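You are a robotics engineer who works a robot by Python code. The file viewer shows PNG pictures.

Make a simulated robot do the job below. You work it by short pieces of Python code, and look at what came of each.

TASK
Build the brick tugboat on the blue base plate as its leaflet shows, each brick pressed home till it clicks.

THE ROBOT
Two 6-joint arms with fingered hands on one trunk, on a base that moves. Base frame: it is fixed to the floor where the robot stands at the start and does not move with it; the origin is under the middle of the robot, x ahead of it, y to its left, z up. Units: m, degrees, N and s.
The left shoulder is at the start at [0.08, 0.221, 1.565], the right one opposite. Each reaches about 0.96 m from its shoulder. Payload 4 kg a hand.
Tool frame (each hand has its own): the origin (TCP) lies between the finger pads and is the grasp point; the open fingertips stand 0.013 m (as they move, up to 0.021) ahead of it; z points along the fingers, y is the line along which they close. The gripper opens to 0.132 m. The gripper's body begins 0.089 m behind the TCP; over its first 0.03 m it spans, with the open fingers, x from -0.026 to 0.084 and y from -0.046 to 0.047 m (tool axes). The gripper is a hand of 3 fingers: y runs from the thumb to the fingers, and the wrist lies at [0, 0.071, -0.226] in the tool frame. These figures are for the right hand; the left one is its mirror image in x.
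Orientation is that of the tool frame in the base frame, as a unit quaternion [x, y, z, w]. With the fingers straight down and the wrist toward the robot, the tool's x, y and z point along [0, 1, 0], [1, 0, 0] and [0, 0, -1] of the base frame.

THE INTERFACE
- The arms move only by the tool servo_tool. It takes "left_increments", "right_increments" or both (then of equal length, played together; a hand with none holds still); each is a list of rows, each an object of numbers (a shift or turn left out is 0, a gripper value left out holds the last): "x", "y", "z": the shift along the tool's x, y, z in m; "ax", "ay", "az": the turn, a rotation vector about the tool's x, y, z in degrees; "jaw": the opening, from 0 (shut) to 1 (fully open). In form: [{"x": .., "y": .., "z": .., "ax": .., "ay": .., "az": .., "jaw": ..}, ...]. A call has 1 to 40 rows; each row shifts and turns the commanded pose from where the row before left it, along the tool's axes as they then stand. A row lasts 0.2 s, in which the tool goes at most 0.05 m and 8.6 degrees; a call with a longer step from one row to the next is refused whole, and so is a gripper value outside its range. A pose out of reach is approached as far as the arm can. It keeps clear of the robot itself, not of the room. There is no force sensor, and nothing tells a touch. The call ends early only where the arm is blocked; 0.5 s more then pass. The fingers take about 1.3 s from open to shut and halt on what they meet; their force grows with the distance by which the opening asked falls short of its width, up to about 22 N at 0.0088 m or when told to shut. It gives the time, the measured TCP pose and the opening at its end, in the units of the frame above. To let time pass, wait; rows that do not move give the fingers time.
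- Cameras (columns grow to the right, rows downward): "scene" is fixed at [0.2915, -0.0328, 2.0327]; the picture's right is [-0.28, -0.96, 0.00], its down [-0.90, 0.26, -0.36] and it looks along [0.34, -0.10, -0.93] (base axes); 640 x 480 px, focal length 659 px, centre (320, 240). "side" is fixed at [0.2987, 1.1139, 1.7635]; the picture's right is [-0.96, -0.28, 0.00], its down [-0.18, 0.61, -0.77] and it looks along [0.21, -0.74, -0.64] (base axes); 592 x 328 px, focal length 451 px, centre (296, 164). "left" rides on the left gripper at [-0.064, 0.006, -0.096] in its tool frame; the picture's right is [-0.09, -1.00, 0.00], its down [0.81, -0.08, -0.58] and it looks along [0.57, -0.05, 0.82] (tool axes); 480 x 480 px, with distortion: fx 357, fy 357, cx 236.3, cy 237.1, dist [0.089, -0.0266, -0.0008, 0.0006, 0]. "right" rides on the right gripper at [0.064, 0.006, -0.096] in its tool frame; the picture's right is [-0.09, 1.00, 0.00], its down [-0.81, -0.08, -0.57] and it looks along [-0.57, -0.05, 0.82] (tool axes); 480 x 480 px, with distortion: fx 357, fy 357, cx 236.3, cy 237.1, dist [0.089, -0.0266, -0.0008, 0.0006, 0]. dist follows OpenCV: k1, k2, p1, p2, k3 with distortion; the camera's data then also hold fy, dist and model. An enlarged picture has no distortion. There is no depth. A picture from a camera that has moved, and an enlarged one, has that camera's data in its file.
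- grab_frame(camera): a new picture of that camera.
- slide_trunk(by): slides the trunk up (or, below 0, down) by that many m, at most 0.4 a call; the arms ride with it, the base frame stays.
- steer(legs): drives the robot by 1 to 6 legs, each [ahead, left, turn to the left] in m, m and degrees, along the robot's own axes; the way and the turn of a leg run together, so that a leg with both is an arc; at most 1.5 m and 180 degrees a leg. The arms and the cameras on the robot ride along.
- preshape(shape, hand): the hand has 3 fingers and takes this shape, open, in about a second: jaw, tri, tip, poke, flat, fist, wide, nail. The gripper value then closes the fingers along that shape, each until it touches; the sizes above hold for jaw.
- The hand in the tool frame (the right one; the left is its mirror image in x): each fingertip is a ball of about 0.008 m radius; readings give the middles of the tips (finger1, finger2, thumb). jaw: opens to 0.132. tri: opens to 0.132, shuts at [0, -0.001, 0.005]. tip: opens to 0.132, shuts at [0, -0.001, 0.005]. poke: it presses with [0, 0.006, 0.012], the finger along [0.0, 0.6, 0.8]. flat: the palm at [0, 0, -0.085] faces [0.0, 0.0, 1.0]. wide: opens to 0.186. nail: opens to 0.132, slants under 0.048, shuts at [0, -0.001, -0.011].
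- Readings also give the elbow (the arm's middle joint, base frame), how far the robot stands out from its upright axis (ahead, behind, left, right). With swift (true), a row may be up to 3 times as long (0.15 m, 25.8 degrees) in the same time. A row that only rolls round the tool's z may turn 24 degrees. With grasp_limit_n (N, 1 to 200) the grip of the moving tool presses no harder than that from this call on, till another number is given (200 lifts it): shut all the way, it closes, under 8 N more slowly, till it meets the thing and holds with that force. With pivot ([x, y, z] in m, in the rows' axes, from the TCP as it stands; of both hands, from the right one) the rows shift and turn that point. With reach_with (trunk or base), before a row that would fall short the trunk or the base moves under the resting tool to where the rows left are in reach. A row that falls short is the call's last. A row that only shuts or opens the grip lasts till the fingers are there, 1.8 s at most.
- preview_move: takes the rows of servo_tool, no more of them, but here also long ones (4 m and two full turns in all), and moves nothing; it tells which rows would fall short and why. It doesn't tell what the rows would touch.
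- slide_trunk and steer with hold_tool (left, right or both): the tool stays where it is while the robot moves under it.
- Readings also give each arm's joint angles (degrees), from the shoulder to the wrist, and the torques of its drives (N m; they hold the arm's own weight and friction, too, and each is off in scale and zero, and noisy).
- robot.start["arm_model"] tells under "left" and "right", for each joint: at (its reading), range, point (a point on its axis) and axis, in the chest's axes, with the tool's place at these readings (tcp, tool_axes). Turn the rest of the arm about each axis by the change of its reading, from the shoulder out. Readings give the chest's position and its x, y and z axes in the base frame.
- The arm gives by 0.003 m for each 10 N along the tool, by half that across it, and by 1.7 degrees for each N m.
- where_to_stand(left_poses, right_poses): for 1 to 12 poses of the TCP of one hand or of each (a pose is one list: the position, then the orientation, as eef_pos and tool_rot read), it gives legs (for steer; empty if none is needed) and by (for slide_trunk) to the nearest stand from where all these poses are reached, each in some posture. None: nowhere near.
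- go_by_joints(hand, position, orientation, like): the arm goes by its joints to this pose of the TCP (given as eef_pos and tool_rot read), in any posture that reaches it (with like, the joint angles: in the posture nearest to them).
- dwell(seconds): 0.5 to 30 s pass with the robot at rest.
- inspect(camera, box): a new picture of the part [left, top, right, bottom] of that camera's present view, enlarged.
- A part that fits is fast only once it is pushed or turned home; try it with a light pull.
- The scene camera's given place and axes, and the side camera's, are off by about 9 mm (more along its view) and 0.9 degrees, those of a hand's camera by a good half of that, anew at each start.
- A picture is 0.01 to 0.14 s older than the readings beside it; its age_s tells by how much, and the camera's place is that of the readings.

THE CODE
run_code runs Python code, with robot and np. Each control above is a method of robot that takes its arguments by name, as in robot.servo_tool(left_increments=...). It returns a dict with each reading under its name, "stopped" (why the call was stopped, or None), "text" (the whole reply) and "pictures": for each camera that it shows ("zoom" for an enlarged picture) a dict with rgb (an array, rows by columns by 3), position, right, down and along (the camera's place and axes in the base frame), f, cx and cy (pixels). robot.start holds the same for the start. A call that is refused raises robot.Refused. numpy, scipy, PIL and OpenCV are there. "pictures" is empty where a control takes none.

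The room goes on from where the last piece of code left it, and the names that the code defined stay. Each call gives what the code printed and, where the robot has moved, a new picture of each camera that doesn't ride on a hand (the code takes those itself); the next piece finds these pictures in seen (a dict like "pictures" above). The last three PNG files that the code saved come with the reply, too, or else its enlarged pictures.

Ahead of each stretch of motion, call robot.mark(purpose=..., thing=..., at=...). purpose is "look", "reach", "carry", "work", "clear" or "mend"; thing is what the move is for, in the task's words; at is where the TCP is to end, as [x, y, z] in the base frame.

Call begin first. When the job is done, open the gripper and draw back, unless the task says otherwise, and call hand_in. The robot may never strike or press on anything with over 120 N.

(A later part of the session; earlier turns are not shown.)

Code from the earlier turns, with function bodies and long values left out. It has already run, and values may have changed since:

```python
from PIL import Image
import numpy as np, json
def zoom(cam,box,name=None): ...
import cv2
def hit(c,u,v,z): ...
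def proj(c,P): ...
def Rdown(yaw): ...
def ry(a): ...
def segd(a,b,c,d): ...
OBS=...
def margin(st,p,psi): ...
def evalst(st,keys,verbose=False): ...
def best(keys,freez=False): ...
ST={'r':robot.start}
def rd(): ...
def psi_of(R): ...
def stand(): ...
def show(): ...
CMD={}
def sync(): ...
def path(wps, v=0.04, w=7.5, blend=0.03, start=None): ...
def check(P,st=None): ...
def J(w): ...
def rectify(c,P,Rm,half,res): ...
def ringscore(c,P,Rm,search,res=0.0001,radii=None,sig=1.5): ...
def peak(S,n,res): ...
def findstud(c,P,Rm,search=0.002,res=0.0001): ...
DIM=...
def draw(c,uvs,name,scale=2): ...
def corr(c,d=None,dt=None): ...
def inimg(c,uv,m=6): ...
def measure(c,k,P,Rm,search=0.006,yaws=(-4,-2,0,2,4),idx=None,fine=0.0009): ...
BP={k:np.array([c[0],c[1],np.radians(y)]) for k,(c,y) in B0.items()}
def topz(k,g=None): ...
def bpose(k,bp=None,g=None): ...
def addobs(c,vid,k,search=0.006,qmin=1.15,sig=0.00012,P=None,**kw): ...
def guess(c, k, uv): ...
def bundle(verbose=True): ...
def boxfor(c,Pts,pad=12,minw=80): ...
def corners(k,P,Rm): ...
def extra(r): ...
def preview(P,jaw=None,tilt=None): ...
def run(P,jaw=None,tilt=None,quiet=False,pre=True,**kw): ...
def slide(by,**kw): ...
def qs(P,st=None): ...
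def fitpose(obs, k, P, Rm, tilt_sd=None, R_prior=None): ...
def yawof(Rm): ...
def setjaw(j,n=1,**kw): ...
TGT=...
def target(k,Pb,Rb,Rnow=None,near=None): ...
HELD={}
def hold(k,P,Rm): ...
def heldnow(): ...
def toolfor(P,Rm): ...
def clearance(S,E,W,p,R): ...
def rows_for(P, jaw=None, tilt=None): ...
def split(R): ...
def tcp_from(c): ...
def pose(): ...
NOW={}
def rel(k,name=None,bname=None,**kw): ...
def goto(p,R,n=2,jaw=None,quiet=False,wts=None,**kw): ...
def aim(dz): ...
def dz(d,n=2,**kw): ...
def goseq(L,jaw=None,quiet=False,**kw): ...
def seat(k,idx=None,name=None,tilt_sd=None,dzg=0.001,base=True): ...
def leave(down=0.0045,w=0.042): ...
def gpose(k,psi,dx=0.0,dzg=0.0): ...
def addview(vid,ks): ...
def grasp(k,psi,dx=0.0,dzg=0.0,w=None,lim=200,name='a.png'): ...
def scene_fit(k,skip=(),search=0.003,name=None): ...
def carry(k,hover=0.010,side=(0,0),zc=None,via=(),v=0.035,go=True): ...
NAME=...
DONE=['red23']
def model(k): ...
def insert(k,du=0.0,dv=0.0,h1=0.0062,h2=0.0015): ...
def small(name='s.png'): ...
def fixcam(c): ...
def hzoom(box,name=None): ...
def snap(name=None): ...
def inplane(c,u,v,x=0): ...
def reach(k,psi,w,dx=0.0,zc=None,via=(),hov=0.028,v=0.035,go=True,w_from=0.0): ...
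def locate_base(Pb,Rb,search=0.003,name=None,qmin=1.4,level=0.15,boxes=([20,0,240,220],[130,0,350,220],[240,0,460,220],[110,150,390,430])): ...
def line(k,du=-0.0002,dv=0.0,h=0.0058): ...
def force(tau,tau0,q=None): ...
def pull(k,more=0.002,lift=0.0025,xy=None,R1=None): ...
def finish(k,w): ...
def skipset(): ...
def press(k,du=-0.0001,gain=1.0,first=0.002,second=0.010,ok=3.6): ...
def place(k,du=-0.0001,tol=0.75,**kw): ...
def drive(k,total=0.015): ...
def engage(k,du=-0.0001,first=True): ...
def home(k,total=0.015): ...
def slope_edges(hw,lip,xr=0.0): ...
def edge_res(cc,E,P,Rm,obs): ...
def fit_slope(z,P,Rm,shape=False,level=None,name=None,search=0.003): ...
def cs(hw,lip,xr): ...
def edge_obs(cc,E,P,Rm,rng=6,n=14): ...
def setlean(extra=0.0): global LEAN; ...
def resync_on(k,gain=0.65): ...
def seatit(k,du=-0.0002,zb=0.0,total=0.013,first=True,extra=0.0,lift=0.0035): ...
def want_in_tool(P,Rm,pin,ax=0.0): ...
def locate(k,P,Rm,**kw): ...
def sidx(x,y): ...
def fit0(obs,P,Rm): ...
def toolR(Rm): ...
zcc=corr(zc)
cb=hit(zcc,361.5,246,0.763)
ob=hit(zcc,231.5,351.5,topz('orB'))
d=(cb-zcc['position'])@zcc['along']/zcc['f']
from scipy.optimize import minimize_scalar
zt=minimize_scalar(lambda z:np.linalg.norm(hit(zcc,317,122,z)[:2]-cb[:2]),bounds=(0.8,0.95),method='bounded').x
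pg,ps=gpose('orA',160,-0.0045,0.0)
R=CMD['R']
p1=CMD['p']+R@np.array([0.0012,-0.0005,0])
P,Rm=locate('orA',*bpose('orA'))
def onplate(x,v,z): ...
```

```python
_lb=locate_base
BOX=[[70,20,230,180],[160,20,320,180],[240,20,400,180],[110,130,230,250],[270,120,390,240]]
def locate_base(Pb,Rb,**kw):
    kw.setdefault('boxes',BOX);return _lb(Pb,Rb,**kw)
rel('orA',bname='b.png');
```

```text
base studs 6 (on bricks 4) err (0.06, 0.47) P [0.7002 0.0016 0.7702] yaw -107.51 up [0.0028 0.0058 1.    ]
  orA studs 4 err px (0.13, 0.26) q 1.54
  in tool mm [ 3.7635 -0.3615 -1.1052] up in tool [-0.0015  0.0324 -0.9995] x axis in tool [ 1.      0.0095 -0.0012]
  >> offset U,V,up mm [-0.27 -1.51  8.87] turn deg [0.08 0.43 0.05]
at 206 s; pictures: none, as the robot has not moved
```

```python
Pb,Rb=NOW['base'];M=model('asm');tiles=[]
for b in BOX:
    z=hzoom(b);cz=corr(z);m=measure(cz,'asm',Pb,Rb,0,fine=0.0012);im=z['rgb'].copy()
    for i,uv,q in m:
        if q>1.3:
            r=uv-proj(cz,Pb+Rb@M[i])[0];print((M[i]*1e3).round(0),'q %.2f'%q,r.round(1));cv2.circle(im,(int(uv[0]),int(uv[1])),2,(0,255,0),-1)
    tiles.append(im);print('-')
tiles.append(np.zeros_like(im));Image.fromarray(np.vstack([np.hstack(tiles[:3]),np.hstack(tiles[3:])])).save('a.png')
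```

```text
[-40.  24.  19.] q 1.68 [0.3 0.4]
[-24.   8.  38.] q 1.75 [-1.2 -3.4]
[-24.  24.  38.] q 1.83 [-1.5 -2.9]
[-24.  40.   0.] q 1.34 [-2.1 -1.7]
[-8.  8. 38.] q 1.64 [-0.1 -0.3]
[-8. 24. 38.] q 1.73 [-0.3 -0.2]
[-8. 40.  0.] q 1.31 [-2.5 -2. ]
-
[-24.  -8.  38.] q 1.69 [ 0. -4.]
[-24.   8.  38.] q 1.73 [-1.1 -3.3]
[-8. -8. 38.] q 1.44 [-0.6 -1.5]
[-8.  8. 38.] q 1.64 [-0.2 -0.3]
-
[-24. -40.   0.] q 1.35 [ 3.3 -4.5]
[-24. -24.  38.] q 1.56 [-0.5 -4.6]
[-24.  -8.  38.] q 1.67 [-0.4 -4. ]
[ -8. -40.   0.] q 1.48 [-11.   4.]
[ -8. -24.  38.] q 1.33 [ 1.  -5.2]
[-8. -8. 38.] q 1.52 [-0.4 -1.5]
-
[-72.  40.   0.] q 1.65 [ 0.  -0.3]
[-56.  24.  19.] q 1.38 [ 1.  -0.6]
[-56.  40.   0.] q 1.89 [-0.1 -0. ]
[-40.  24.  19.] q 1.67 [0.2 0.6]
-
[-88. -40.   0.] q 1.52 [ 3.8 -2.4]
[-40. -24.  19.] q 1.30 [ 0.1 -5.9]
-
at 206 s; pictures: a.png
```

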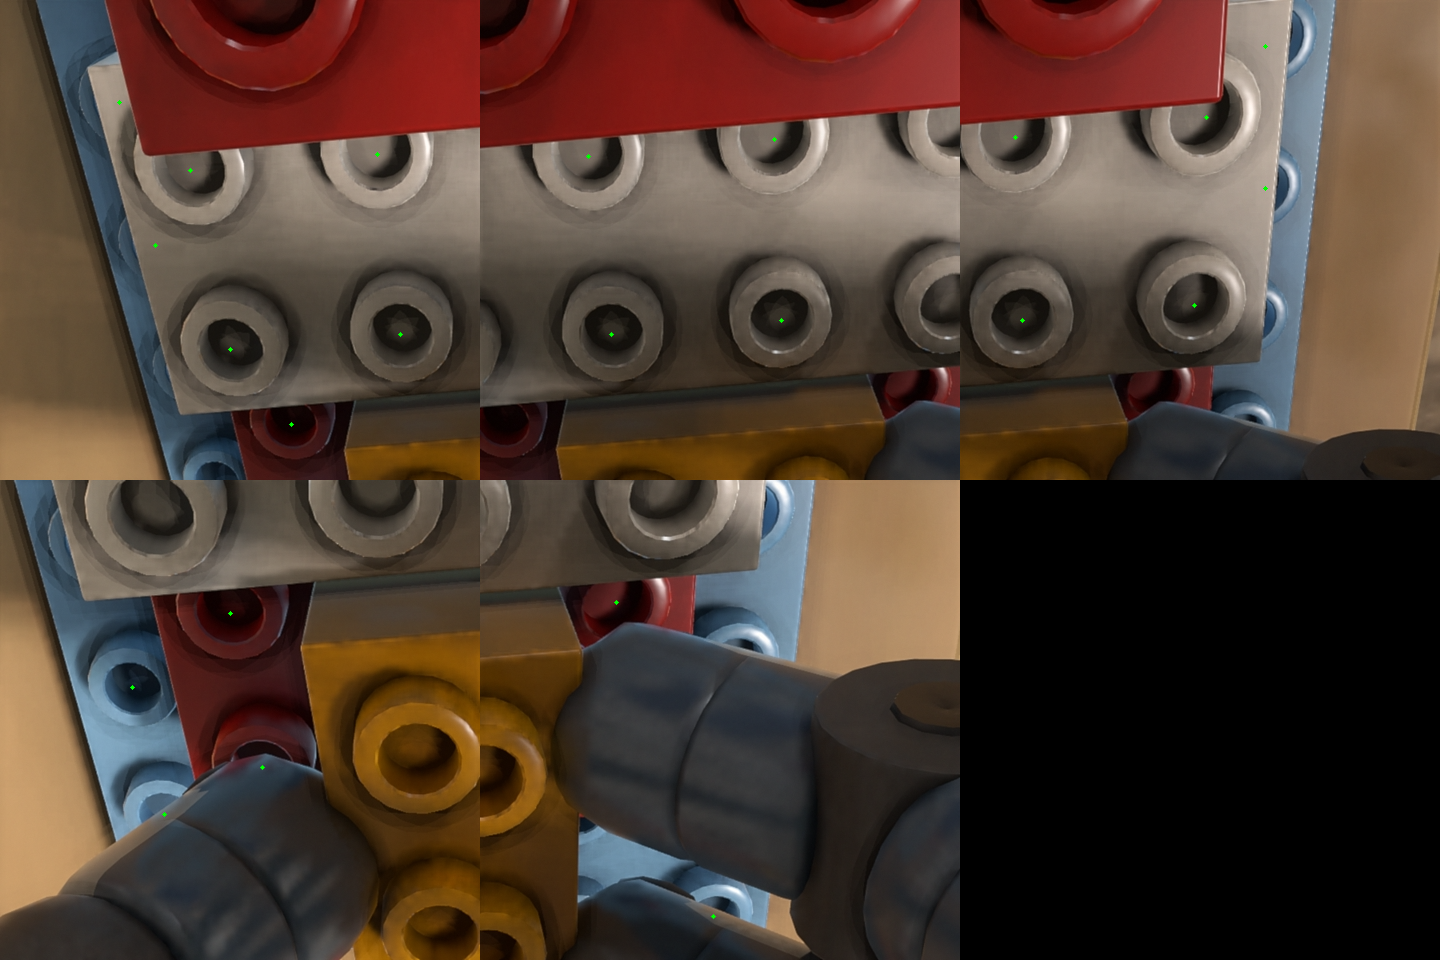

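```python
def boxes_asm():
    B=[]
    for d in DONE:
        x,y,z,a=TGT[d];n,m=DIM[d]
        if a==90: n,m=m,n
        h=0.0064 if d=='plate23' else 0.0192
        B.append((np.array([x-n*0.008,y-m*0.008,z-0.0045-h]),np.array([x+n*0.008,y+m*0.008,z-0.0046])))
    return B
def visible(Pb,Rb,held=True):
    p,R=pose();C=Rb.T@(corr(snap())['position']-Pb);M=model('asm');B=boxes_asm()
    if held and HELD.get('k') and HELD['k'] not in DONE:
        P,Rm=heldnow();cs=(corners(HELD['k'],P,Rm)-Pb)@Rb;lo,hi=cs.min(0),cs.max(0);lo[2]=hi[2]-0.0237;hi[2]-=0.003;B.append((lo,hi))
    tips=np.array(rd()['right_fingertips']);S=[]
    for t in tips:
        sg=np.sign(t[1])
        for dy,dz_,r in [(0,0,0.0092),(0.006,-0.01,0.0098),(0.012,-0.02,0.012),(0.018,-0.033,0.012),(0.024,-0.046,0.014)]: S.append((Rb.T@(p+R@(t+[0,sg*dy,dz_])-Pb),r))
    th=np.linspace(0,2*np.pi,10,endpoint=False);ring=np.c_[np.cos(th),np.sin(th),0*th]*0.0045;out=[]
    for i,m in enumerate(M):
        X=m+ring;D=C-X;ok=True
        for lo,hi in B:
            t0=(lo-X)/D;t1=(hi-X)/D;a=np.minimum(t0,t1).max(1);b=np.maximum(t0,t1).min(1)
            if ((b>np.maximum(a,0.002))&(a<1)).any(): ok=False;break
        if ok:
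            for c0,r in S:
                t=np.clip(((c0-X)*D).sum(1)/(D*D).sum(1),0,1)
                if (np.linalg.norm(X+D*t[:,None]-c0,axis=1)<r).any(): ok=False;break
        if ok: out.append(i)
    return out
def locate_base(Pb,Rb,search=0.003,name=None,qmin=1.4,boxes=None,held=True):
    M=model('asm');vis=visible(Pb,Rb,held);c=corr(snap());uv=proj(c,Pb+M@Rb.T)
    vis=[i for i in vis if inimg(c,uv[i],12)];todo=set(vis);zs=[]
    while todo and len(zs)<9:
        best=None
        for u0 in range(0,311,31):
            for v0 in range(0,311,31):
                inn={i for i in todo if u0+min(30,u0+10)<uv[i][0]<u0+170-min(30,320-u0) and v0+min(30,v0+10)<uv[i][1]<v0+170-min(30,320-v0)}
                if best is None or len(inn)>len(best[0]): best=(inn,[u0,v0,u0+170,v0+170])
        if not best[0]: break
        zs.append((corr(hzoom(best[1])),sorted(best[0])));todo-=best[0]
    for it in range(2):
        obs=[]
        for cc,idx in zs:
            obs+=[(cc,i,u) for i,u,q in measure(cc,'asm',Pb,Rb,search if it==0 else 0,yaws=(-1,0,1),idx=idx,fine=0.001 if it==0 else 0.0008) if q>qmin]
        Pb,Rb,e=fitpose(obs,M,Pb,Rb,NOW.get('level',0.12),np.eye(3))
    print('  base studs',len(obs),'of',len(vis),'(on bricks %d)'%sum(M[i][2]>0 for _,i,_ in obs),'err',e,'P',Pb,'yaw %.2f'%yawof(Rb),'up',Rb[:,2])
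    return Pb,Rb
rel('orA');rel('orA');small()
```

```text
base studs 4 of 5 (on bricks 4) err (0.16, 0.22) P [0.7003 0.0014 0.7702] yaw -107.33 up [-0.0001  0.      1.    ]
  orA studs 4 err px (0.13, 0.24) q 1.54
  in tool mm [ 3.7563 -0.3618 -1.0945] up in tool [-0.0014  0.0324 -0.9995] x axis in tool [ 1.      0.0095 -0.0011]
  >> offset U,V,up mm [-0.73 -1.45  8.6 ] turn deg [ 0.01  0.06 -0.14]
  base studs 4 of 4 (on bricks 4) err (0.14, 0.18) P [0.7003 0.0015 0.7701] yaw -107.36 up [-0.0003  0.0001  1.    ]
  orA studs 4 err px (0.13, 0.26) q 1.53
  in tool mm [ 3.7583 -0.3612 -1.098 ] up in tool [-0.0014  0.0326 -0.9995] x axis in tool [ 1.      0.0096 -0.0011]
  >> offset U,V,up mm [-0.7  -1.47  8.67] turn deg [ 0.01  0.06 -0.11]
at 206 s; pictures: s.png
```

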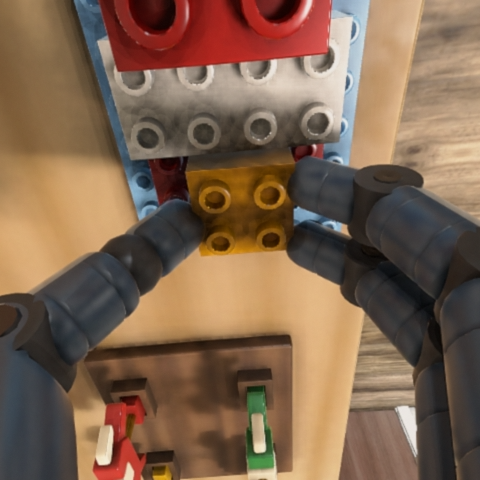

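```python
seatit('orA',du=-0.0003,zb=-0.15,total=0.013)
```

```text
base studs 5 of 6 (on bricks 4) err (0.11, 0.24) P [ 0.7014 -0.0006  0.77  ] yaw -107.26 up [0.0013 0.0017 1.    ]
  orA studs 4 err px (0.14, 0.26) q 1.54
  in tool mm [ 3.7583 -0.3623 -1.1004] up in tool [-0.0013  0.0325 -0.9995] x axis in tool [ 1.      0.0096 -0.001 ]
  >> offset U,V,up mm [-0.92  0.84  5.82] turn deg [-0.02  0.22 -0.21]
  base studs 4 of 4 (on bricks 4) err (0.08, 0.42) P [0.6996 0.0013 0.771 ] yaw -107.28 up [-0.0006  0.0002  1.    ]
  orA studs 4 err px (0.14, 0.29) q 1.55
  in tool mm [ 3.7411 -0.3353 -1.2083] up in tool [-0.0059  0.0302 -0.9995] x axis in tool [ 0.9999  0.0103 -0.0056]
  >> offset U,V,up mm [-0.59  0.39  3.74] turn deg [-0.2  -0.27 -0.12]
  F [ 0.4082  0.6018 -0.5783]
NOT ENGAGED
at 208 s; pictures: scene, side, s.png
```

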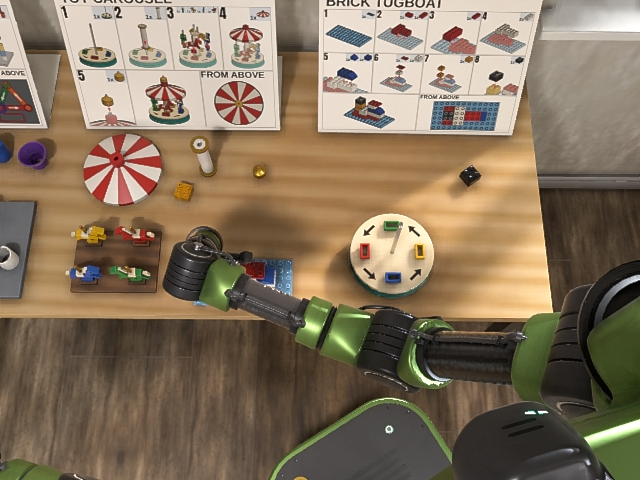

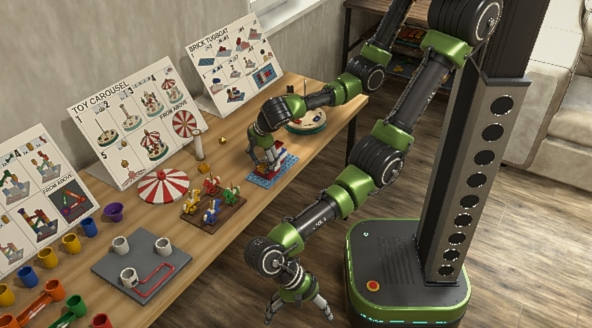

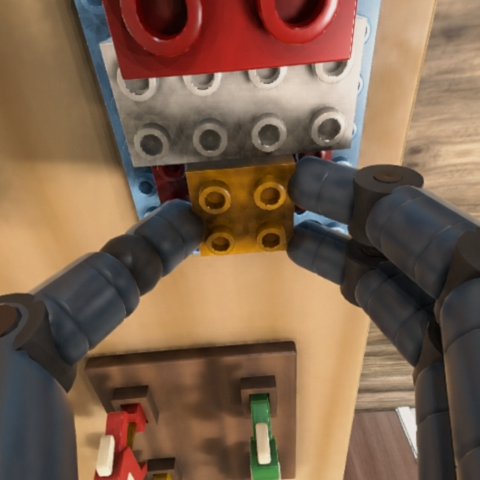

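```python
def nudge(k,du=-0.0002,down=0.0025,gain=0.8):
    Rb=NOW['base'][1];e=NOW['e']/1e3;p1=CMD['p']+Rb@np.array([du-e[0],-e[1],0])*gain;R=CMD['R']
    goseq([(p1+[0,0,0.0003],R),(p1+[0,0,-down*0.3],R),(p1+[0,0,-down],R)],quiet=True);e,a=rel(k);print('  F',force(rd()['right_joint torques'],NOW['t0'])[0]);return e,a
def rest(k,zb=0.0,total=0.012,extra=0.0,lift=0.0035):
    if NOW['e'][2]-zb>3.7: small();print('NOT ENGAGED');return False
    setlean(extra);e,a=drive(k,total)
    if e[2]-zb<0.45 and abs(a[:2]).max()<1.0: pull(k,lift=lift);return True
    print('NOT HOME');return False
nudge('orA');rest('orA',zb=-0.15,total=0.011)
```

```text
base studs 4 of 4 (on bricks 4) err (0.11, 0.39) P [0.7007 0.0023 0.7716] yaw -107.59 up [-0.0003  0.0001  1.    ]
  orA studs 4 err px (0.12, 0.23) q 1.56
  in tool mm [ 3.712  -0.4133 -1.4723] up in tool [-0.0165  0.0336 -0.9993] x axis in tool [ 0.9998  0.0099 -0.0162]
  >> offset U,V,up mm [-0.45 -0.16  3.09] turn deg [ 0.07 -0.75  0.06]
  F [-0.8609 -0.4053 -4.5937]
lean [ 0.337 -0.08  -1.   ]
t 209.6 p [0.7158 0.0512 0.8047] psi 163.16 z-axis [-0.0225  0.0178 -0.9996] w 0.029 stopped None
  q [-36.5, 23.9, 0.0, 68.8, -35.9, -78.4, -108.5] tau [2.04, 6.6, 0.57, 1.09, 0.07, -0.55, -0.24] tips [[0.0118, 0.0202, 0.0048], [-0.0117, 0.0199, 0.0043], [0.0, -0.0222, 0.0031]]
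  cmd-meas mm [-1.728  -3.22   -8.5719]
  F [  2.7513   0.4586 -15.8621]
  base studs 4 of 6 (on bricks 4) err (0.07, 0.13) P [0.7011 0.0018 0.7686] yaw -107.52 up [-0.0003  0.0001  1.    ]
  orA studs 4 err px (0.12, 0.25) q 1.51
  in tool mm [ 3.6    -0.6881 -2.3157] up in tool [-0.0091  0.0265 -0.9996] x axis in tool [ 0.9999  0.0102 -0.0088]
  >> offset U,V,up mm [ 0.08 -0.07 -0.13] turn deg [-0.03  0.08  0.1 ]
t 211.1 p [0.7155 0.0497 0.8093] psi 163.07 z-axis [-0.0305  0.0142 -0.9994] w 0.0294 stopped None
  q [-36.6, 24.0, 0.0, 69.4, -35.7, -79.4, -109.1] tau [0.24, 18.21, 0.34, 7.9, -0.66, 0.17, 0.02] tips [[0.0121, 0.0213, 0.0044], [-0.0127, 0.0215, 0.0053], [-0.0004, -0.0204, 0.0036]]
  cmd-meas mm [ 0.5102  1.6239 -0.1066]
  base studs 4 of 6 (on bricks 4) err (0.04, 0.19) P [0.7002 0.0002 0.772 ] yaw -107.55 up [-0.0078  0.0024  1.    ]
  orA studs 4 err px (0.16, 0.38) q 1.53
  in tool mm [ 3.86    0.0909 -1.4041] up in tool [ 0.0108  0.0401 -0.9991] x axis in tool [0.9999 0.0086 0.0112]
  >> offset U,V,up mm [ 0.08 -0.07  0.29] turn deg [-0.09  0.89  0.09]
  plate rose under the brick, mm 3.3
at 211 s; pictures: scene, side, s.png
```

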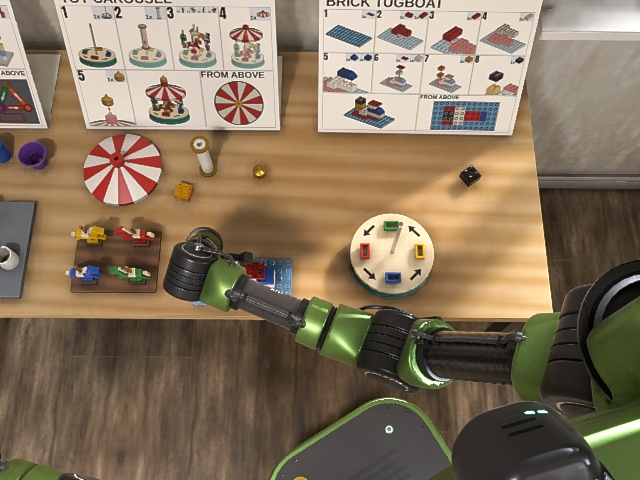

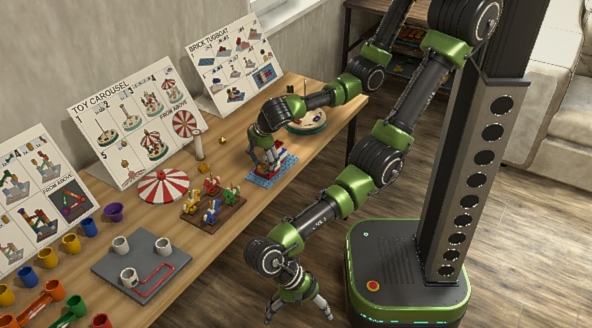

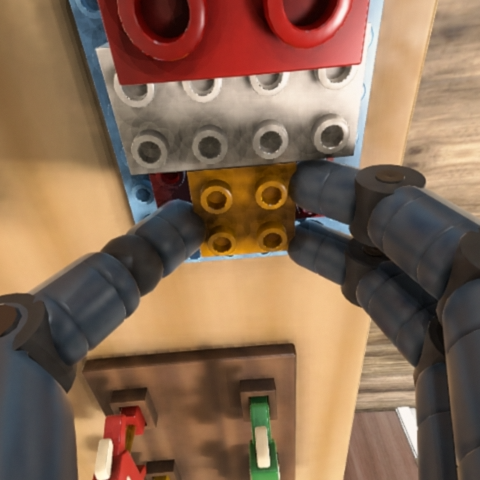

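```python
finish('orA',0.044)
p0=CMD['p'].copy();Rb=NOW['base'][1]
robot.mark(purpose='clear',thing=NAME['orA'],at=[float(p0[0]),float(p0[1]),0.895])
CMD['p']=pose()[0];p0=CMD['p'].copy()
run(path([([p0[0]+0.001,p0[1]+0.003,0.835],162),([p0[0]+0.004,p0[1]+0.004,0.895],156)],v=0.035,blend=0.01))
NOW['base']=locate_base(*bpose('base'),search=0.005);Pb,Rb=NOW['base'];small()
OBS['column']=(np.array([0.966,0.0128,0.76]),np.array([0.966,0.0128,0.872]),0.0)
st0=stand()
for dx,dy,dzc in [(0.11,0.09,0),(0.10,0.06,-0.03),(0.12,0.06,0),(0.09,0.10,0),(0.08,0.08,-0.04)]:
    st=(st0[0]+dx,st0[1]+dy,st0[2],st0[3]+dzc);print(dx,dy,dzc)
    for nm,p,ps in [('orB',[0.932,0.085,0.781],147),('orB hi',[0.92,0.09,0.89],147),('stern',[0.714,0.046,0.82],163),('stern hi',[0.714,0.046,0.895],163),('black',[0.79,-0.514,0.78],109),('black hi',[0.80,-0.45,0.87],112),('via',[0.82,-0.19,0.89],140)]:
        m,q,c=margin(st,p,ps);print('   ',nm,None if q is None else q.round(0),None if c is None else round(c,3))
```

```text
t 214.1 p [0.7204 0.0546 0.8957] psi 155.75 z-axis [-0.0007 -0.0001 -1.    ] w 0.0438 stopped None
  q [-37.5, 26.9, 0.0, 78.9, -38.7, -93.7, -110.1] tau [1.13, 19.12, 0.47, 6.84, -0.55, 0.15, 0.13] tips [[0.0124, 0.0301, 0.0048], [-0.0115, 0.031, 0.005], [-0.0011, -0.0311, 0.004]]
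  cmd-meas mm [ 0.3065  0.6143 -0.6715]
  base studs 24 of 25 (on bricks 13) err (0.08, 0.66) P [0.701  0.0016 0.7702] yaw -107.63 up [0.0007 0.0022 1.    ]
0.11 0.09 0
    orB [-26.  36.  43. -41. -71. -96.] 0.031
    orB hi [ -27.   33.   68.  -38.  -88. -108.] 0.042
    stern [ -41.    1.  101.  -38.  -89. -111.] 0.162
    stern hi [ -41.    4.  111.  -39.  -98. -118.] 0.159
    black [  44.    1.   95.  -28.  -66. -134.] 0.046
    black hi [  35.   -1.  111.  -29.  -82. -136.] 0.063
    via [  -3.   -2.  116.  -33.  -90. -129.] 0.105
0.1 0.06 -0.03
    orB [-27.  42.  38. -41. -73. -95.] 0.031
    orB hi [ -28.   38.   63.  -39.  -90. -108.] 0.042
    stern [ -42.    6.  100.  -38.  -93. -112.] 0.149
    stern hi [ -42.   10.  109.  -39. -102. -120.] 0.147
    black [  40.    0.  100.  -29.  -73. -132.] 0.05
    black hi [  30.    1.  115.  -31.  -89. -134.] 0.056
    via [  -7.    3.  116.  -35.  -96. -129.] 0.086
0.12 0.06 0
    orB [-28.  40.  36. -42. -71. -91.] 0.031
    orB hi [ -30.   35.   64.  -39.  -89. -105.] 0.042
    stern [ -45.    4.   97.  -39.  -90. -108.] 0.143
    stern hi [ -45.    6.  107.  -40. -100. -115.] 0.141
    black [  41.   -3.   99.  -29.  -68. -131.] 0.054
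    black hi [  31.   -4.  115.  -31.  -84. -133.] 0.068
    via [  -8.   -2.  116.  -35.  -93. -125.] 0.095
0.09 0.1 0
    orB [-24.  39.  38. -41. -68. -96.] 0.031
    orB hi [ -25.   34.   65.  -38.  -86. -109.] 0.042
    stern [ -38.    2.  100.  -37.  -87. -113.] 0.18
    stern hi [ -38.    4.  110.  -38.  -97. -121.] 0.177
    black [  44.    4.   91.  -28.  -66. -133.] 0.047
    black hi [  36.    3.  108.  -29.  -82. -136.] 0.064
    via [  -1.    1.  113.  -32.  -89. -131.] 0.105
0.08 0.08 -0.04
    orB [-24.  42.  40. -40. -73. -98.] 0.031
    orB hi [ -26.   39.   64.  -38.  -89. -111.] 0.042
    stern [ -38.    6.  102.  -37.  -92. -116.] 0.145
    stern hi [ -38.    9.  111.  -38. -101. -124.] 0.151
    black [  41.    4.   97.  -28.  -73. -134.] 0.045
    black hi [  33.    5.  112.  -30.  -89. -137.] 0.05
    via [  -3.    5.  115.  -33.  -95. -133.] 0.092
at 214 s; pictures: scene, side, s.png
```

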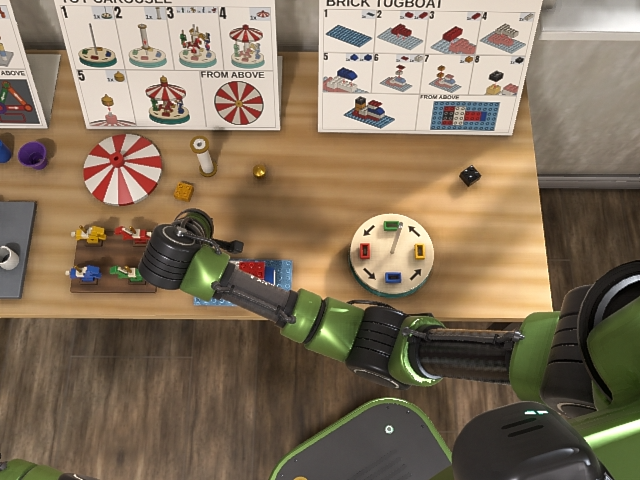

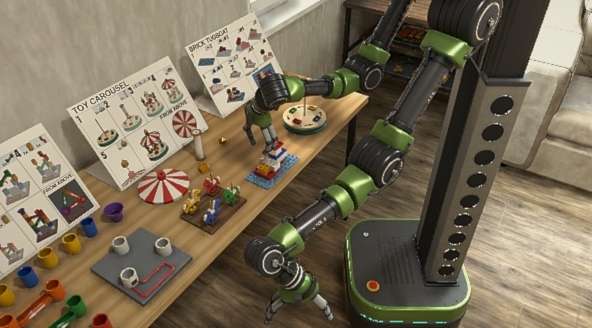

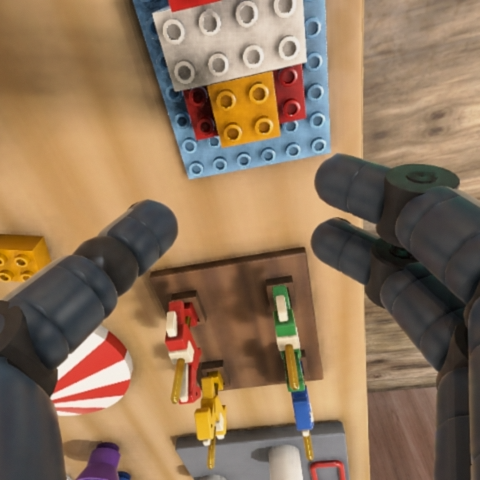

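```python
BP['base']=np.array([Pb[0],Pb[1],np.radians(yawof(Rb))])
robot.mark(purpose='reach',thing=NAME['orB'],at=[0.835,0.13,0.896])
r=robot.steer(legs=[[0.130,0.043,0]]);ST['r']=r;print(r['text']);sync();show();snap('a.png');print(stand())
```

```text
t: 216.3
left_eef_pos: [0.5771, 0.6062, 0.7769]
left_tool_rot: [0.609, 0.793, -0.001, 0.0]
left_gripper_width: 0.1317
left_shape: jaw
left_fingertips: [[-0.0118, 0.0741, 0.0048], [0.0119, 0.0733, 0.0053], [0.0005, -0.0746, 0.0039]]
left_joint angles: [40.8, 32.7, 0.0, 49.7, -27.0, -112.3, -44.4]
left_joint torques: [1.4, 21.41, -0.73, 6.62, 0.0, -0.08, 0.09]
left_elbow: [0.452, 0.3474, 1.0885]
right_eef_pos: [0.8337, 0.1297, 0.8956]
right_tool_rot: [-0.543, 0.84, 0.001, 0.0]
right_gripper_width: 0.0438
right_shape: tip
right_fingertips: [[0.0124, 0.0301, 0.0048], [-0.0115, 0.031, 0.005], [-0.0011, -0.0311, 0.004]]
right_joint angles: [-37.5, 26.8, 0.0, 79.0, -38.7, -93.7, -110.1]
right_joint torques: [0.25, 19.61, 0.47, 7.04, -0.65, 0.32, 0.09]
right_elbow: [0.5599, -0.1164, 1.0681]
trunk travel left (down, up): [-0.636, 0.204]
robot x, y, heading: [0.3007, -0.0856, 15.0]
stands out: [0.628, 0.29, 0.649, 0.319]
chest position: [0.3053, -0.0773, 1.384]
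chest axes: [[0.9661, 0.2582, -0.002], [-0.2582, 0.9661, -0.0016], [0.0016, 0.002, 1.0]]
t 216.3 p [0.835  0.1272 0.8953] psi 155.70 z-axis [-0.0014 -0.0008 -1.    ] w 0.0438 stopped None
  q [-37.5, 26.8, 0.0, 79.0, -38.7, -93.7, -110.1] tau [0.25, 19.61, 0.47, 7.04, -0.65, 0.32, 0.09] tips [[0.0124, 0.0301, 0.0048], [-0.0115, 0.031, 0.005], [-0.0011, -0.0311, 0.004]]
(0.3013, -0.0773, np.float64(14.963157330892114), 1.384)
at 216 s; pictures: scene, side, a.png
```

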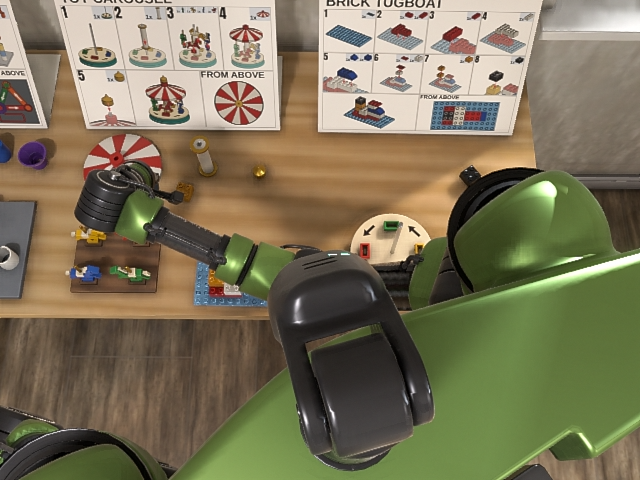

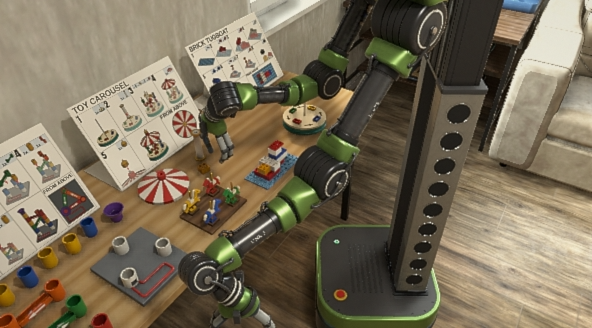

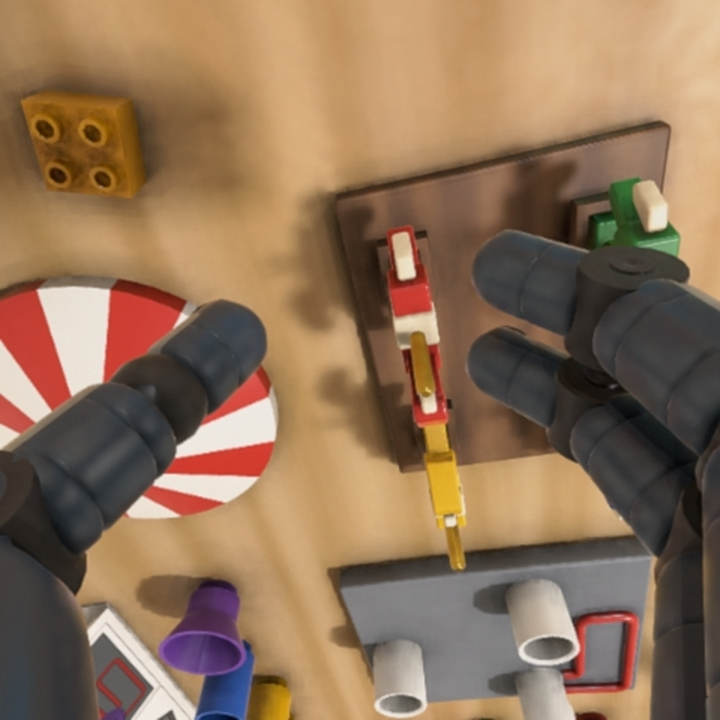

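```python
show()
P=snap('cur.png') if False else None
```

```text
t 216.3 p [0.835  0.1272 0.8953] psi 155.70 z-axis [-0.0014 -0.0008 -1.    ] w 0.0438 stopped None
  q [-37.5, 26.8, 0.0, 79.0, -38.7, -93.7, -110.1] tau [0.25, 19.61, 0.47, 7.04, -0.65, 0.32, 0.09] tips [[0.0124, 0.0301, 0.0048], [-0.0115, 0.031, 0.005], [-0.0011, -0.0311, 0.004]]
at 216 s; pictures: none, as the robot has not moved
```

```python
snap('a.png')
from PIL import Image
for c in ['scene','side']:
    r=robot.grab_frame(camera=c)
    Image.fromarray(r['pictures'][c]['rgb']).save(c+'.png')
print(BP['orB'],BP['black'],BP['base'])
```

```text
[ 0.924   0.0735 -2.144 ] [ 0.7903 -0.5139 -1.2392] [ 0.701   0.0016 -1.8785]
at 216 s; pictures: a.png, scene.png, side.png
```

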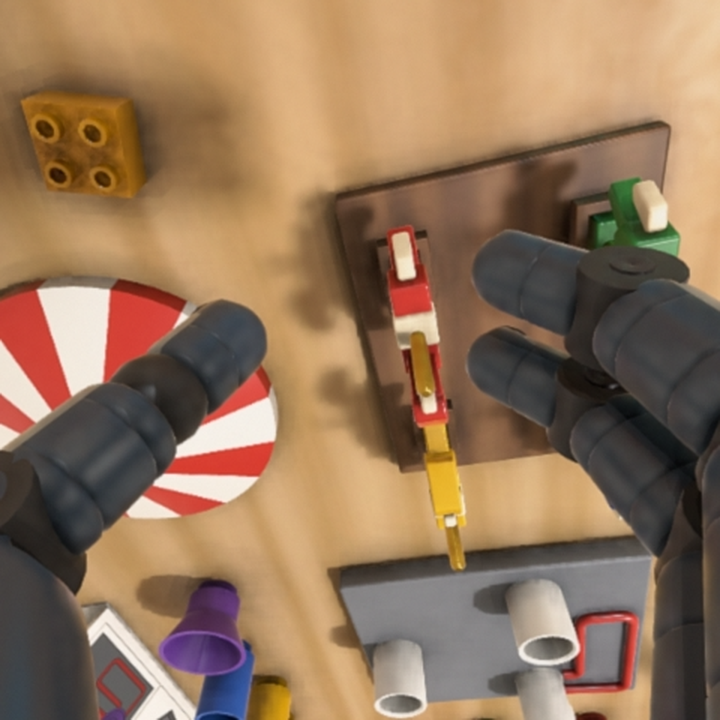

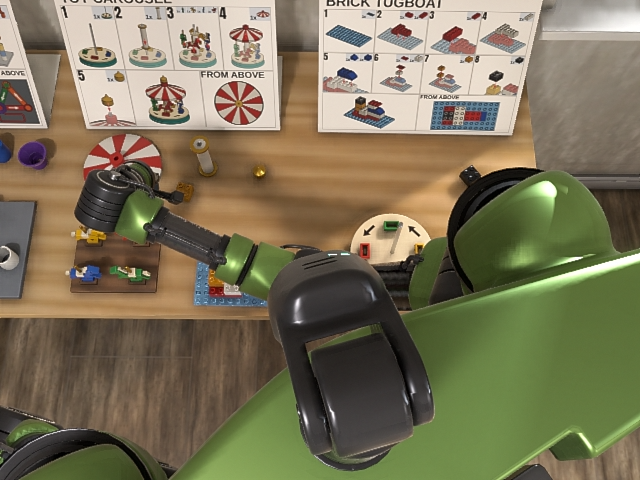

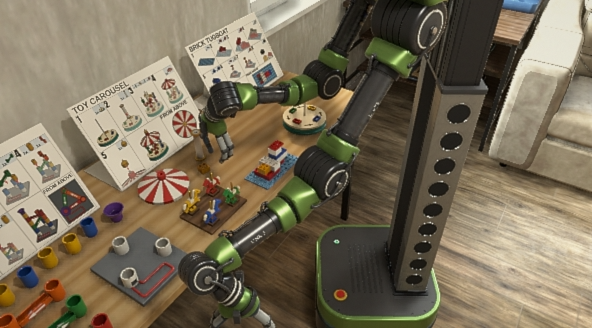

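```python
z=zoom('scene',[320,40,540,140],'z1.png')
z=zoom('scene',[420,45,535,135],'z2.png')
P0,R0=bpose('orB')
P,Rm=locate('orB',P0,R0,tilt_sd=0.1,R_prior=np.eye(3),search=0.006,name='z3.png')
print((P-P0)*1e3,yawof(Rm),yawof(R0))
```

```text
orB studs 4 err px (0.07, 0.13) q 1.59
[ 0.8339 -2.7952  0.2543] -122.88364327420194 -122.840913943969
at 216 s; pictures: z1.png, z2.png, z3.png
```

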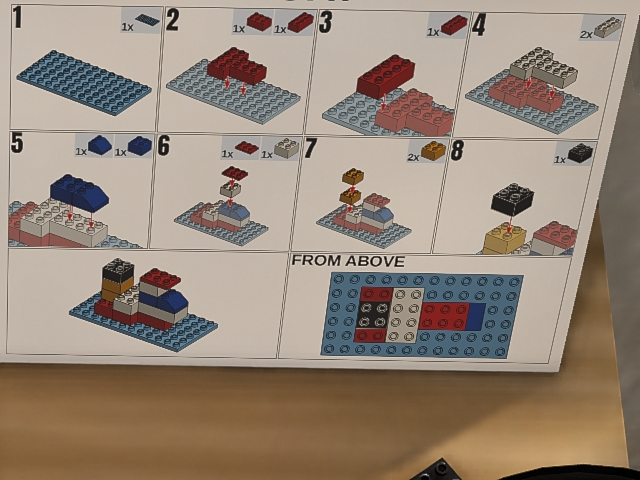

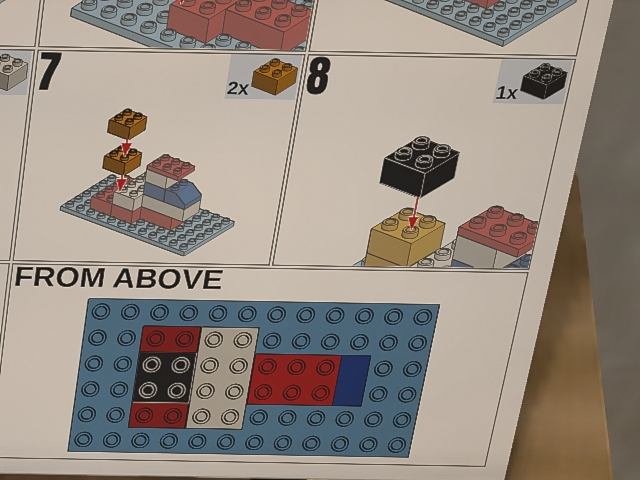

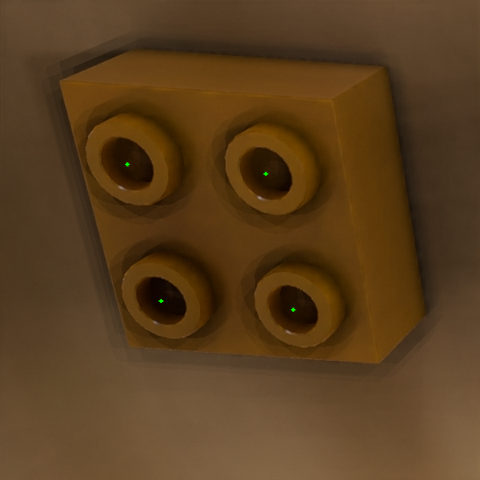

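```python
BP['orB']=np.array([P[0],P[1],np.radians(yawof(Rm))])
sync()
pg,ps=gpose('orB',147,dx=-0.003,dzg=-0.002);print(pg,ps)
ex=Rdown(ps)[:,0]
ph=pg-0.014*ex
Pth=path([([ph[0],ph[1],0.885],ps),([ph[0],ph[1],0.803],ps)],v=0.035,blend=0.025);check(Pth)
for p,a,f in Pth: print(p.round(4),round(a,1))
robot.mark(purpose='reach',thing=NAME['orB'],at=[float(x) for x in pg])
run(Pth,jaw=J(0.043));snap('a.png')
P,Rm=locate('orB',*bpose('orB'),tilt_sd=0.1,R_prior=np.eye(3));hold('orB',P,Rm)
z=zoom('side',[170,90,270,190],'z1.png')
```

```text
[0.9264 0.0732 0.7804] 147.11635672579806
rows 7 min margin (np.float64(12.1), array([0.934, 0.085, 0.846]), 147, array([ -27.,   35.,   57.,  -39.,  -81., -103.])) min clearance 0.030
[0.8481 0.1216 0.8939] 154.6
[0.8744 0.1104 0.8912] 152.3
[0.9036 0.098  0.8882] 149.8
[0.9298 0.0868 0.877 ] 147.5
[0.934 0.085 0.846] 147.1
[0.934  0.085  0.8173] 147.1
[0.934 0.085 0.803] 147.1
t 218.5 p [0.9348 0.0878 0.8018] psi 147.35 z-axis [ 0.0027 -0.0006 -1.    ] w 0.0438 stopped None
  q [-27.5, 36.5, 0.0, 47.1, -40.0, -75.5, -97.2] tau [-0.09, 22.2, 0.65, 6.8, -0.74, 0.09, 0.06] tips [[0.0124, 0.0301, 0.0048], [-0.0115, 0.031, 0.005], [-0.0011, -0.0311, 0.004]]
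  cmd-meas mm [-0.7327 -2.8154  1.2253]
  orB studs 4 err px (0.2, 0.41) q 1.51
  in tool mm [17.9675  1.3282 18.856 ] up in tool [-0.0004 -0.0024 -1.    ] x axis in tool [ 1.      0.0046 -0.0005]
at 218 s; pictures: scene, side, a.png, z1.png
```

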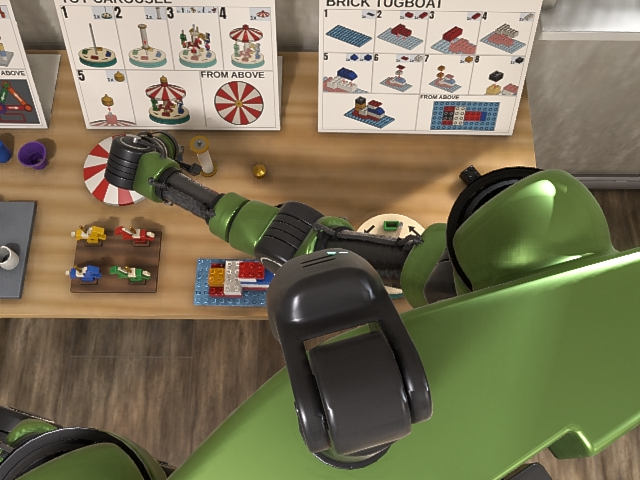

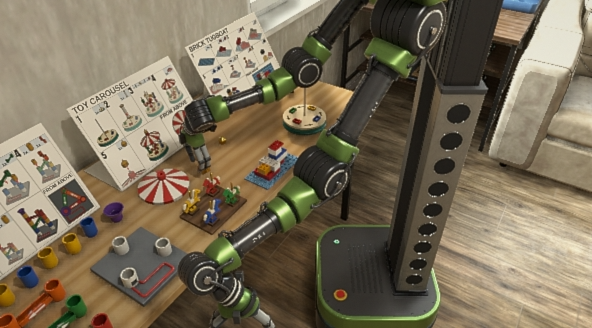

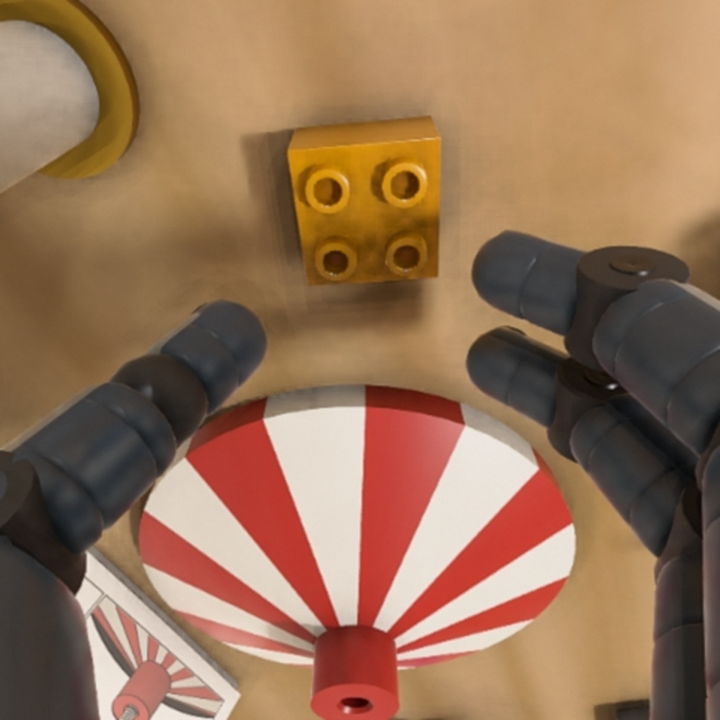

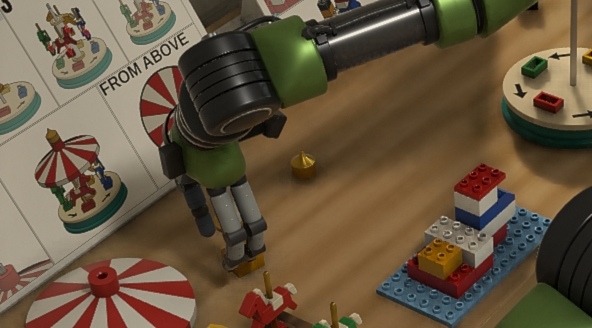

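```python
c=corr(snap())
import cv2
im=np.ascontiguousarray(c['rgb'].copy())
off=BP['orB'][:2]-np.array([0.924,0.0735])
p,R=pose()
Pm,_=locate('orB',*bpose('orB'),tilt_sd=0.1,R_prior=np.eye(3));off=Pm[:2]-np.array([0.924,0.0735]);print(off)
C=np.array([0.966,0.0128])+off
for r,z in [(0.019,0.759),(0.019,0.765),(0.0126,0.765),(0.0126,0.78),(0.0126,0.79)]:
    t=np.linspace(0,2*np.pi,40);X=np.c_[C[0]+r*np.cos(t),C[1]+r*np.sin(t),np.full(40,z)]
    for u in proj(c,X): cv2.circle(im,(int(round(u[0])),int(round(u[1]))),1,(255,0,255),-1)
Image.fromarray(im).resize((800,800)).save('a.png')
print(R.T@(np.r_[C,0.872]-p))
```

```text
orB studs 4 err px (0.19, 0.39) q 1.51
[-0.     -0.0001]
[ 0.0463 -0.067  -0.0701]
at 218 s; pictures: a.png
```

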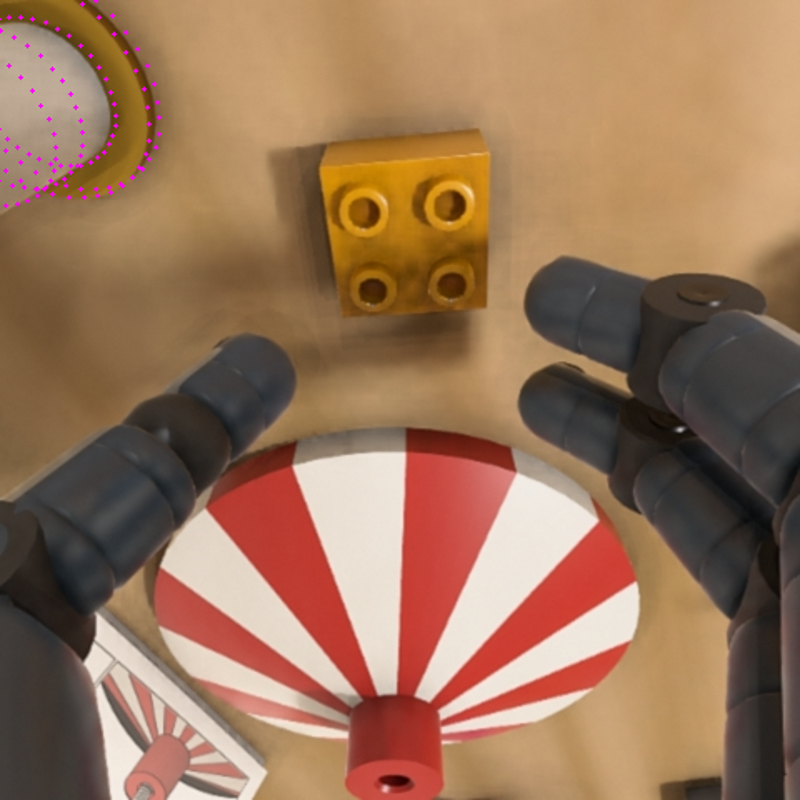

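```python
grasp('orB',147,dx=-0.001,dzg=-0.002,w=0.043)
```

```text
orB studs 4 err px (0.2, 0.4) q 1.51
  true-cmd mm [ 1.5331  0.1476 -1.7464] yaw diff -0.03
  orB studs 4 err px (0.04, 0.09) q 1.62
 before closing
  in tool mm [ 1.4974 -0.5581 -0.8247] up in tool [-0.0014 -0.0027 -1.    ] x axis in tool [ 1.      0.0013 -0.0014]
t 221.1 p [0.9237 0.0745 0.7811] psi 147.35 z-axis [ 0.0007 -0.0015 -1.    ] w 0.0289 stopped None
  q [-27.2, 33.6, 0.0, 48.8, -40.2, -74.4, -96.6] tau [0.23, 20.78, 0.43, 7.19, -0.68, 0.04, 0.04] tips [[0.0113, 0.0207, 0.0048], [-0.0118, 0.021, 0.0047], [-0.0002, -0.022, 0.0024]]
{}
  orB studs 4 err px (0.11, 0.19) q 1.53
  in tool mm [ 1.3521  0.0038 -2.0888] up in tool [-0.002   0.0414 -0.9991] x axis in tool [ 1.      0.0047 -0.0019]
at 221 s; pictures: scene, side, a.png
```

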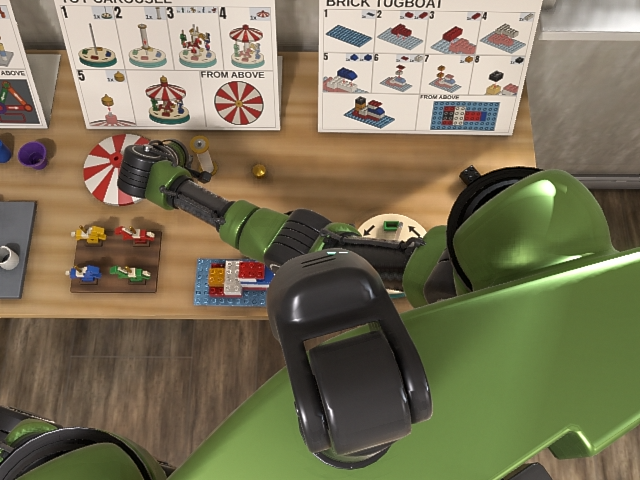

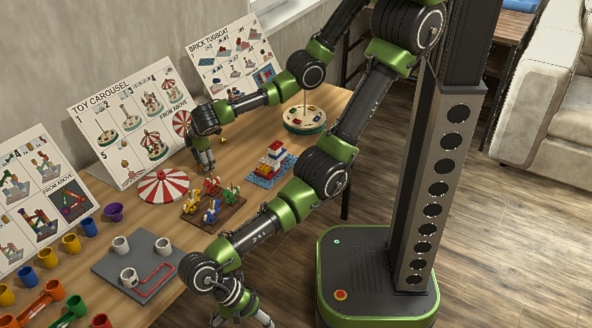

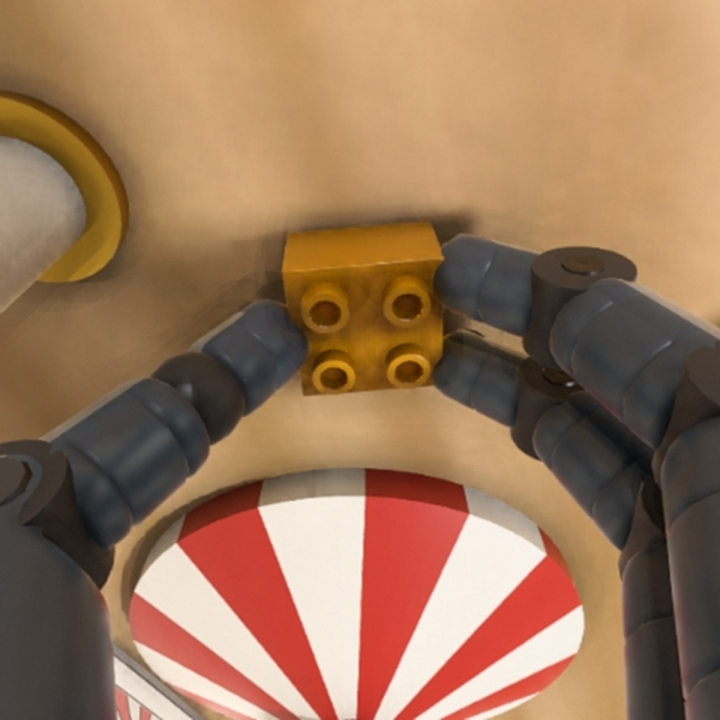

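```python
k='orB'
Pb,Rb=bpose('base');NOW['base']=(Pb,Rb)
Pt,Rt=target(k,Pb,Rb,Rdown(163)@HELD['R'])
pt,Rtool=toolfor(Pt,Rt);ps,tl=split(Rtool);CMD['p']=pose()[0];p0=CMD['p'];print(pt,ps,np.degrees(tl))
hd=lambda a,s:np.array([np.cos(np.radians(a)),np.sin(np.radians(a)),0])*s
Pth=path([(p0+hd(100,0.009)+[0,0,0.022],147.3),(p0+hd(150,0.04)+[0,0,0.075],149),([pt[0],pt[1],0.868],ps),(pt+[0,0,0.011],ps)],v=0.035,blend=0.022);check(Pth)
for p,a,f in Pth: print(p.round(4),round(a,1))
print(preview(Pth))
```

```text
[0.7159 0.0487 0.8251] 162.64372621720182 [-2.3744 -0.1173  0.0024]
rows 10 min margin (np.float64(10.1), array([0.9225, 0.08  , 0.7948]), 147, array([-27.,  34.,  50., -40., -76., -97.])) min clearance 0.025
[0.9225 0.08   0.7948] 147.2
[0.911  0.0871 0.8209] 147.9
[0.8923 0.0921 0.8474] 148.9
[0.8624 0.0875 0.8579] 151.1
[0.8306 0.0791 0.8601] 153.6
[0.7989 0.0707 0.8623] 156.1
[0.7671 0.0623 0.8645] 158.6
[0.7353 0.0539 0.8666] 161.1
[0.7159 0.0487 0.8509] 162.6
[0.7159 0.0487 0.8361] 162.6
every row is in reach
right fingertips at the last pose, as now bent (base frame): [[0.693, 0.043, 0.831], [0.7, 0.066, 0.831], [0.737, 0.042, 0.833]]
at 221 s; pictures: scene, side
```

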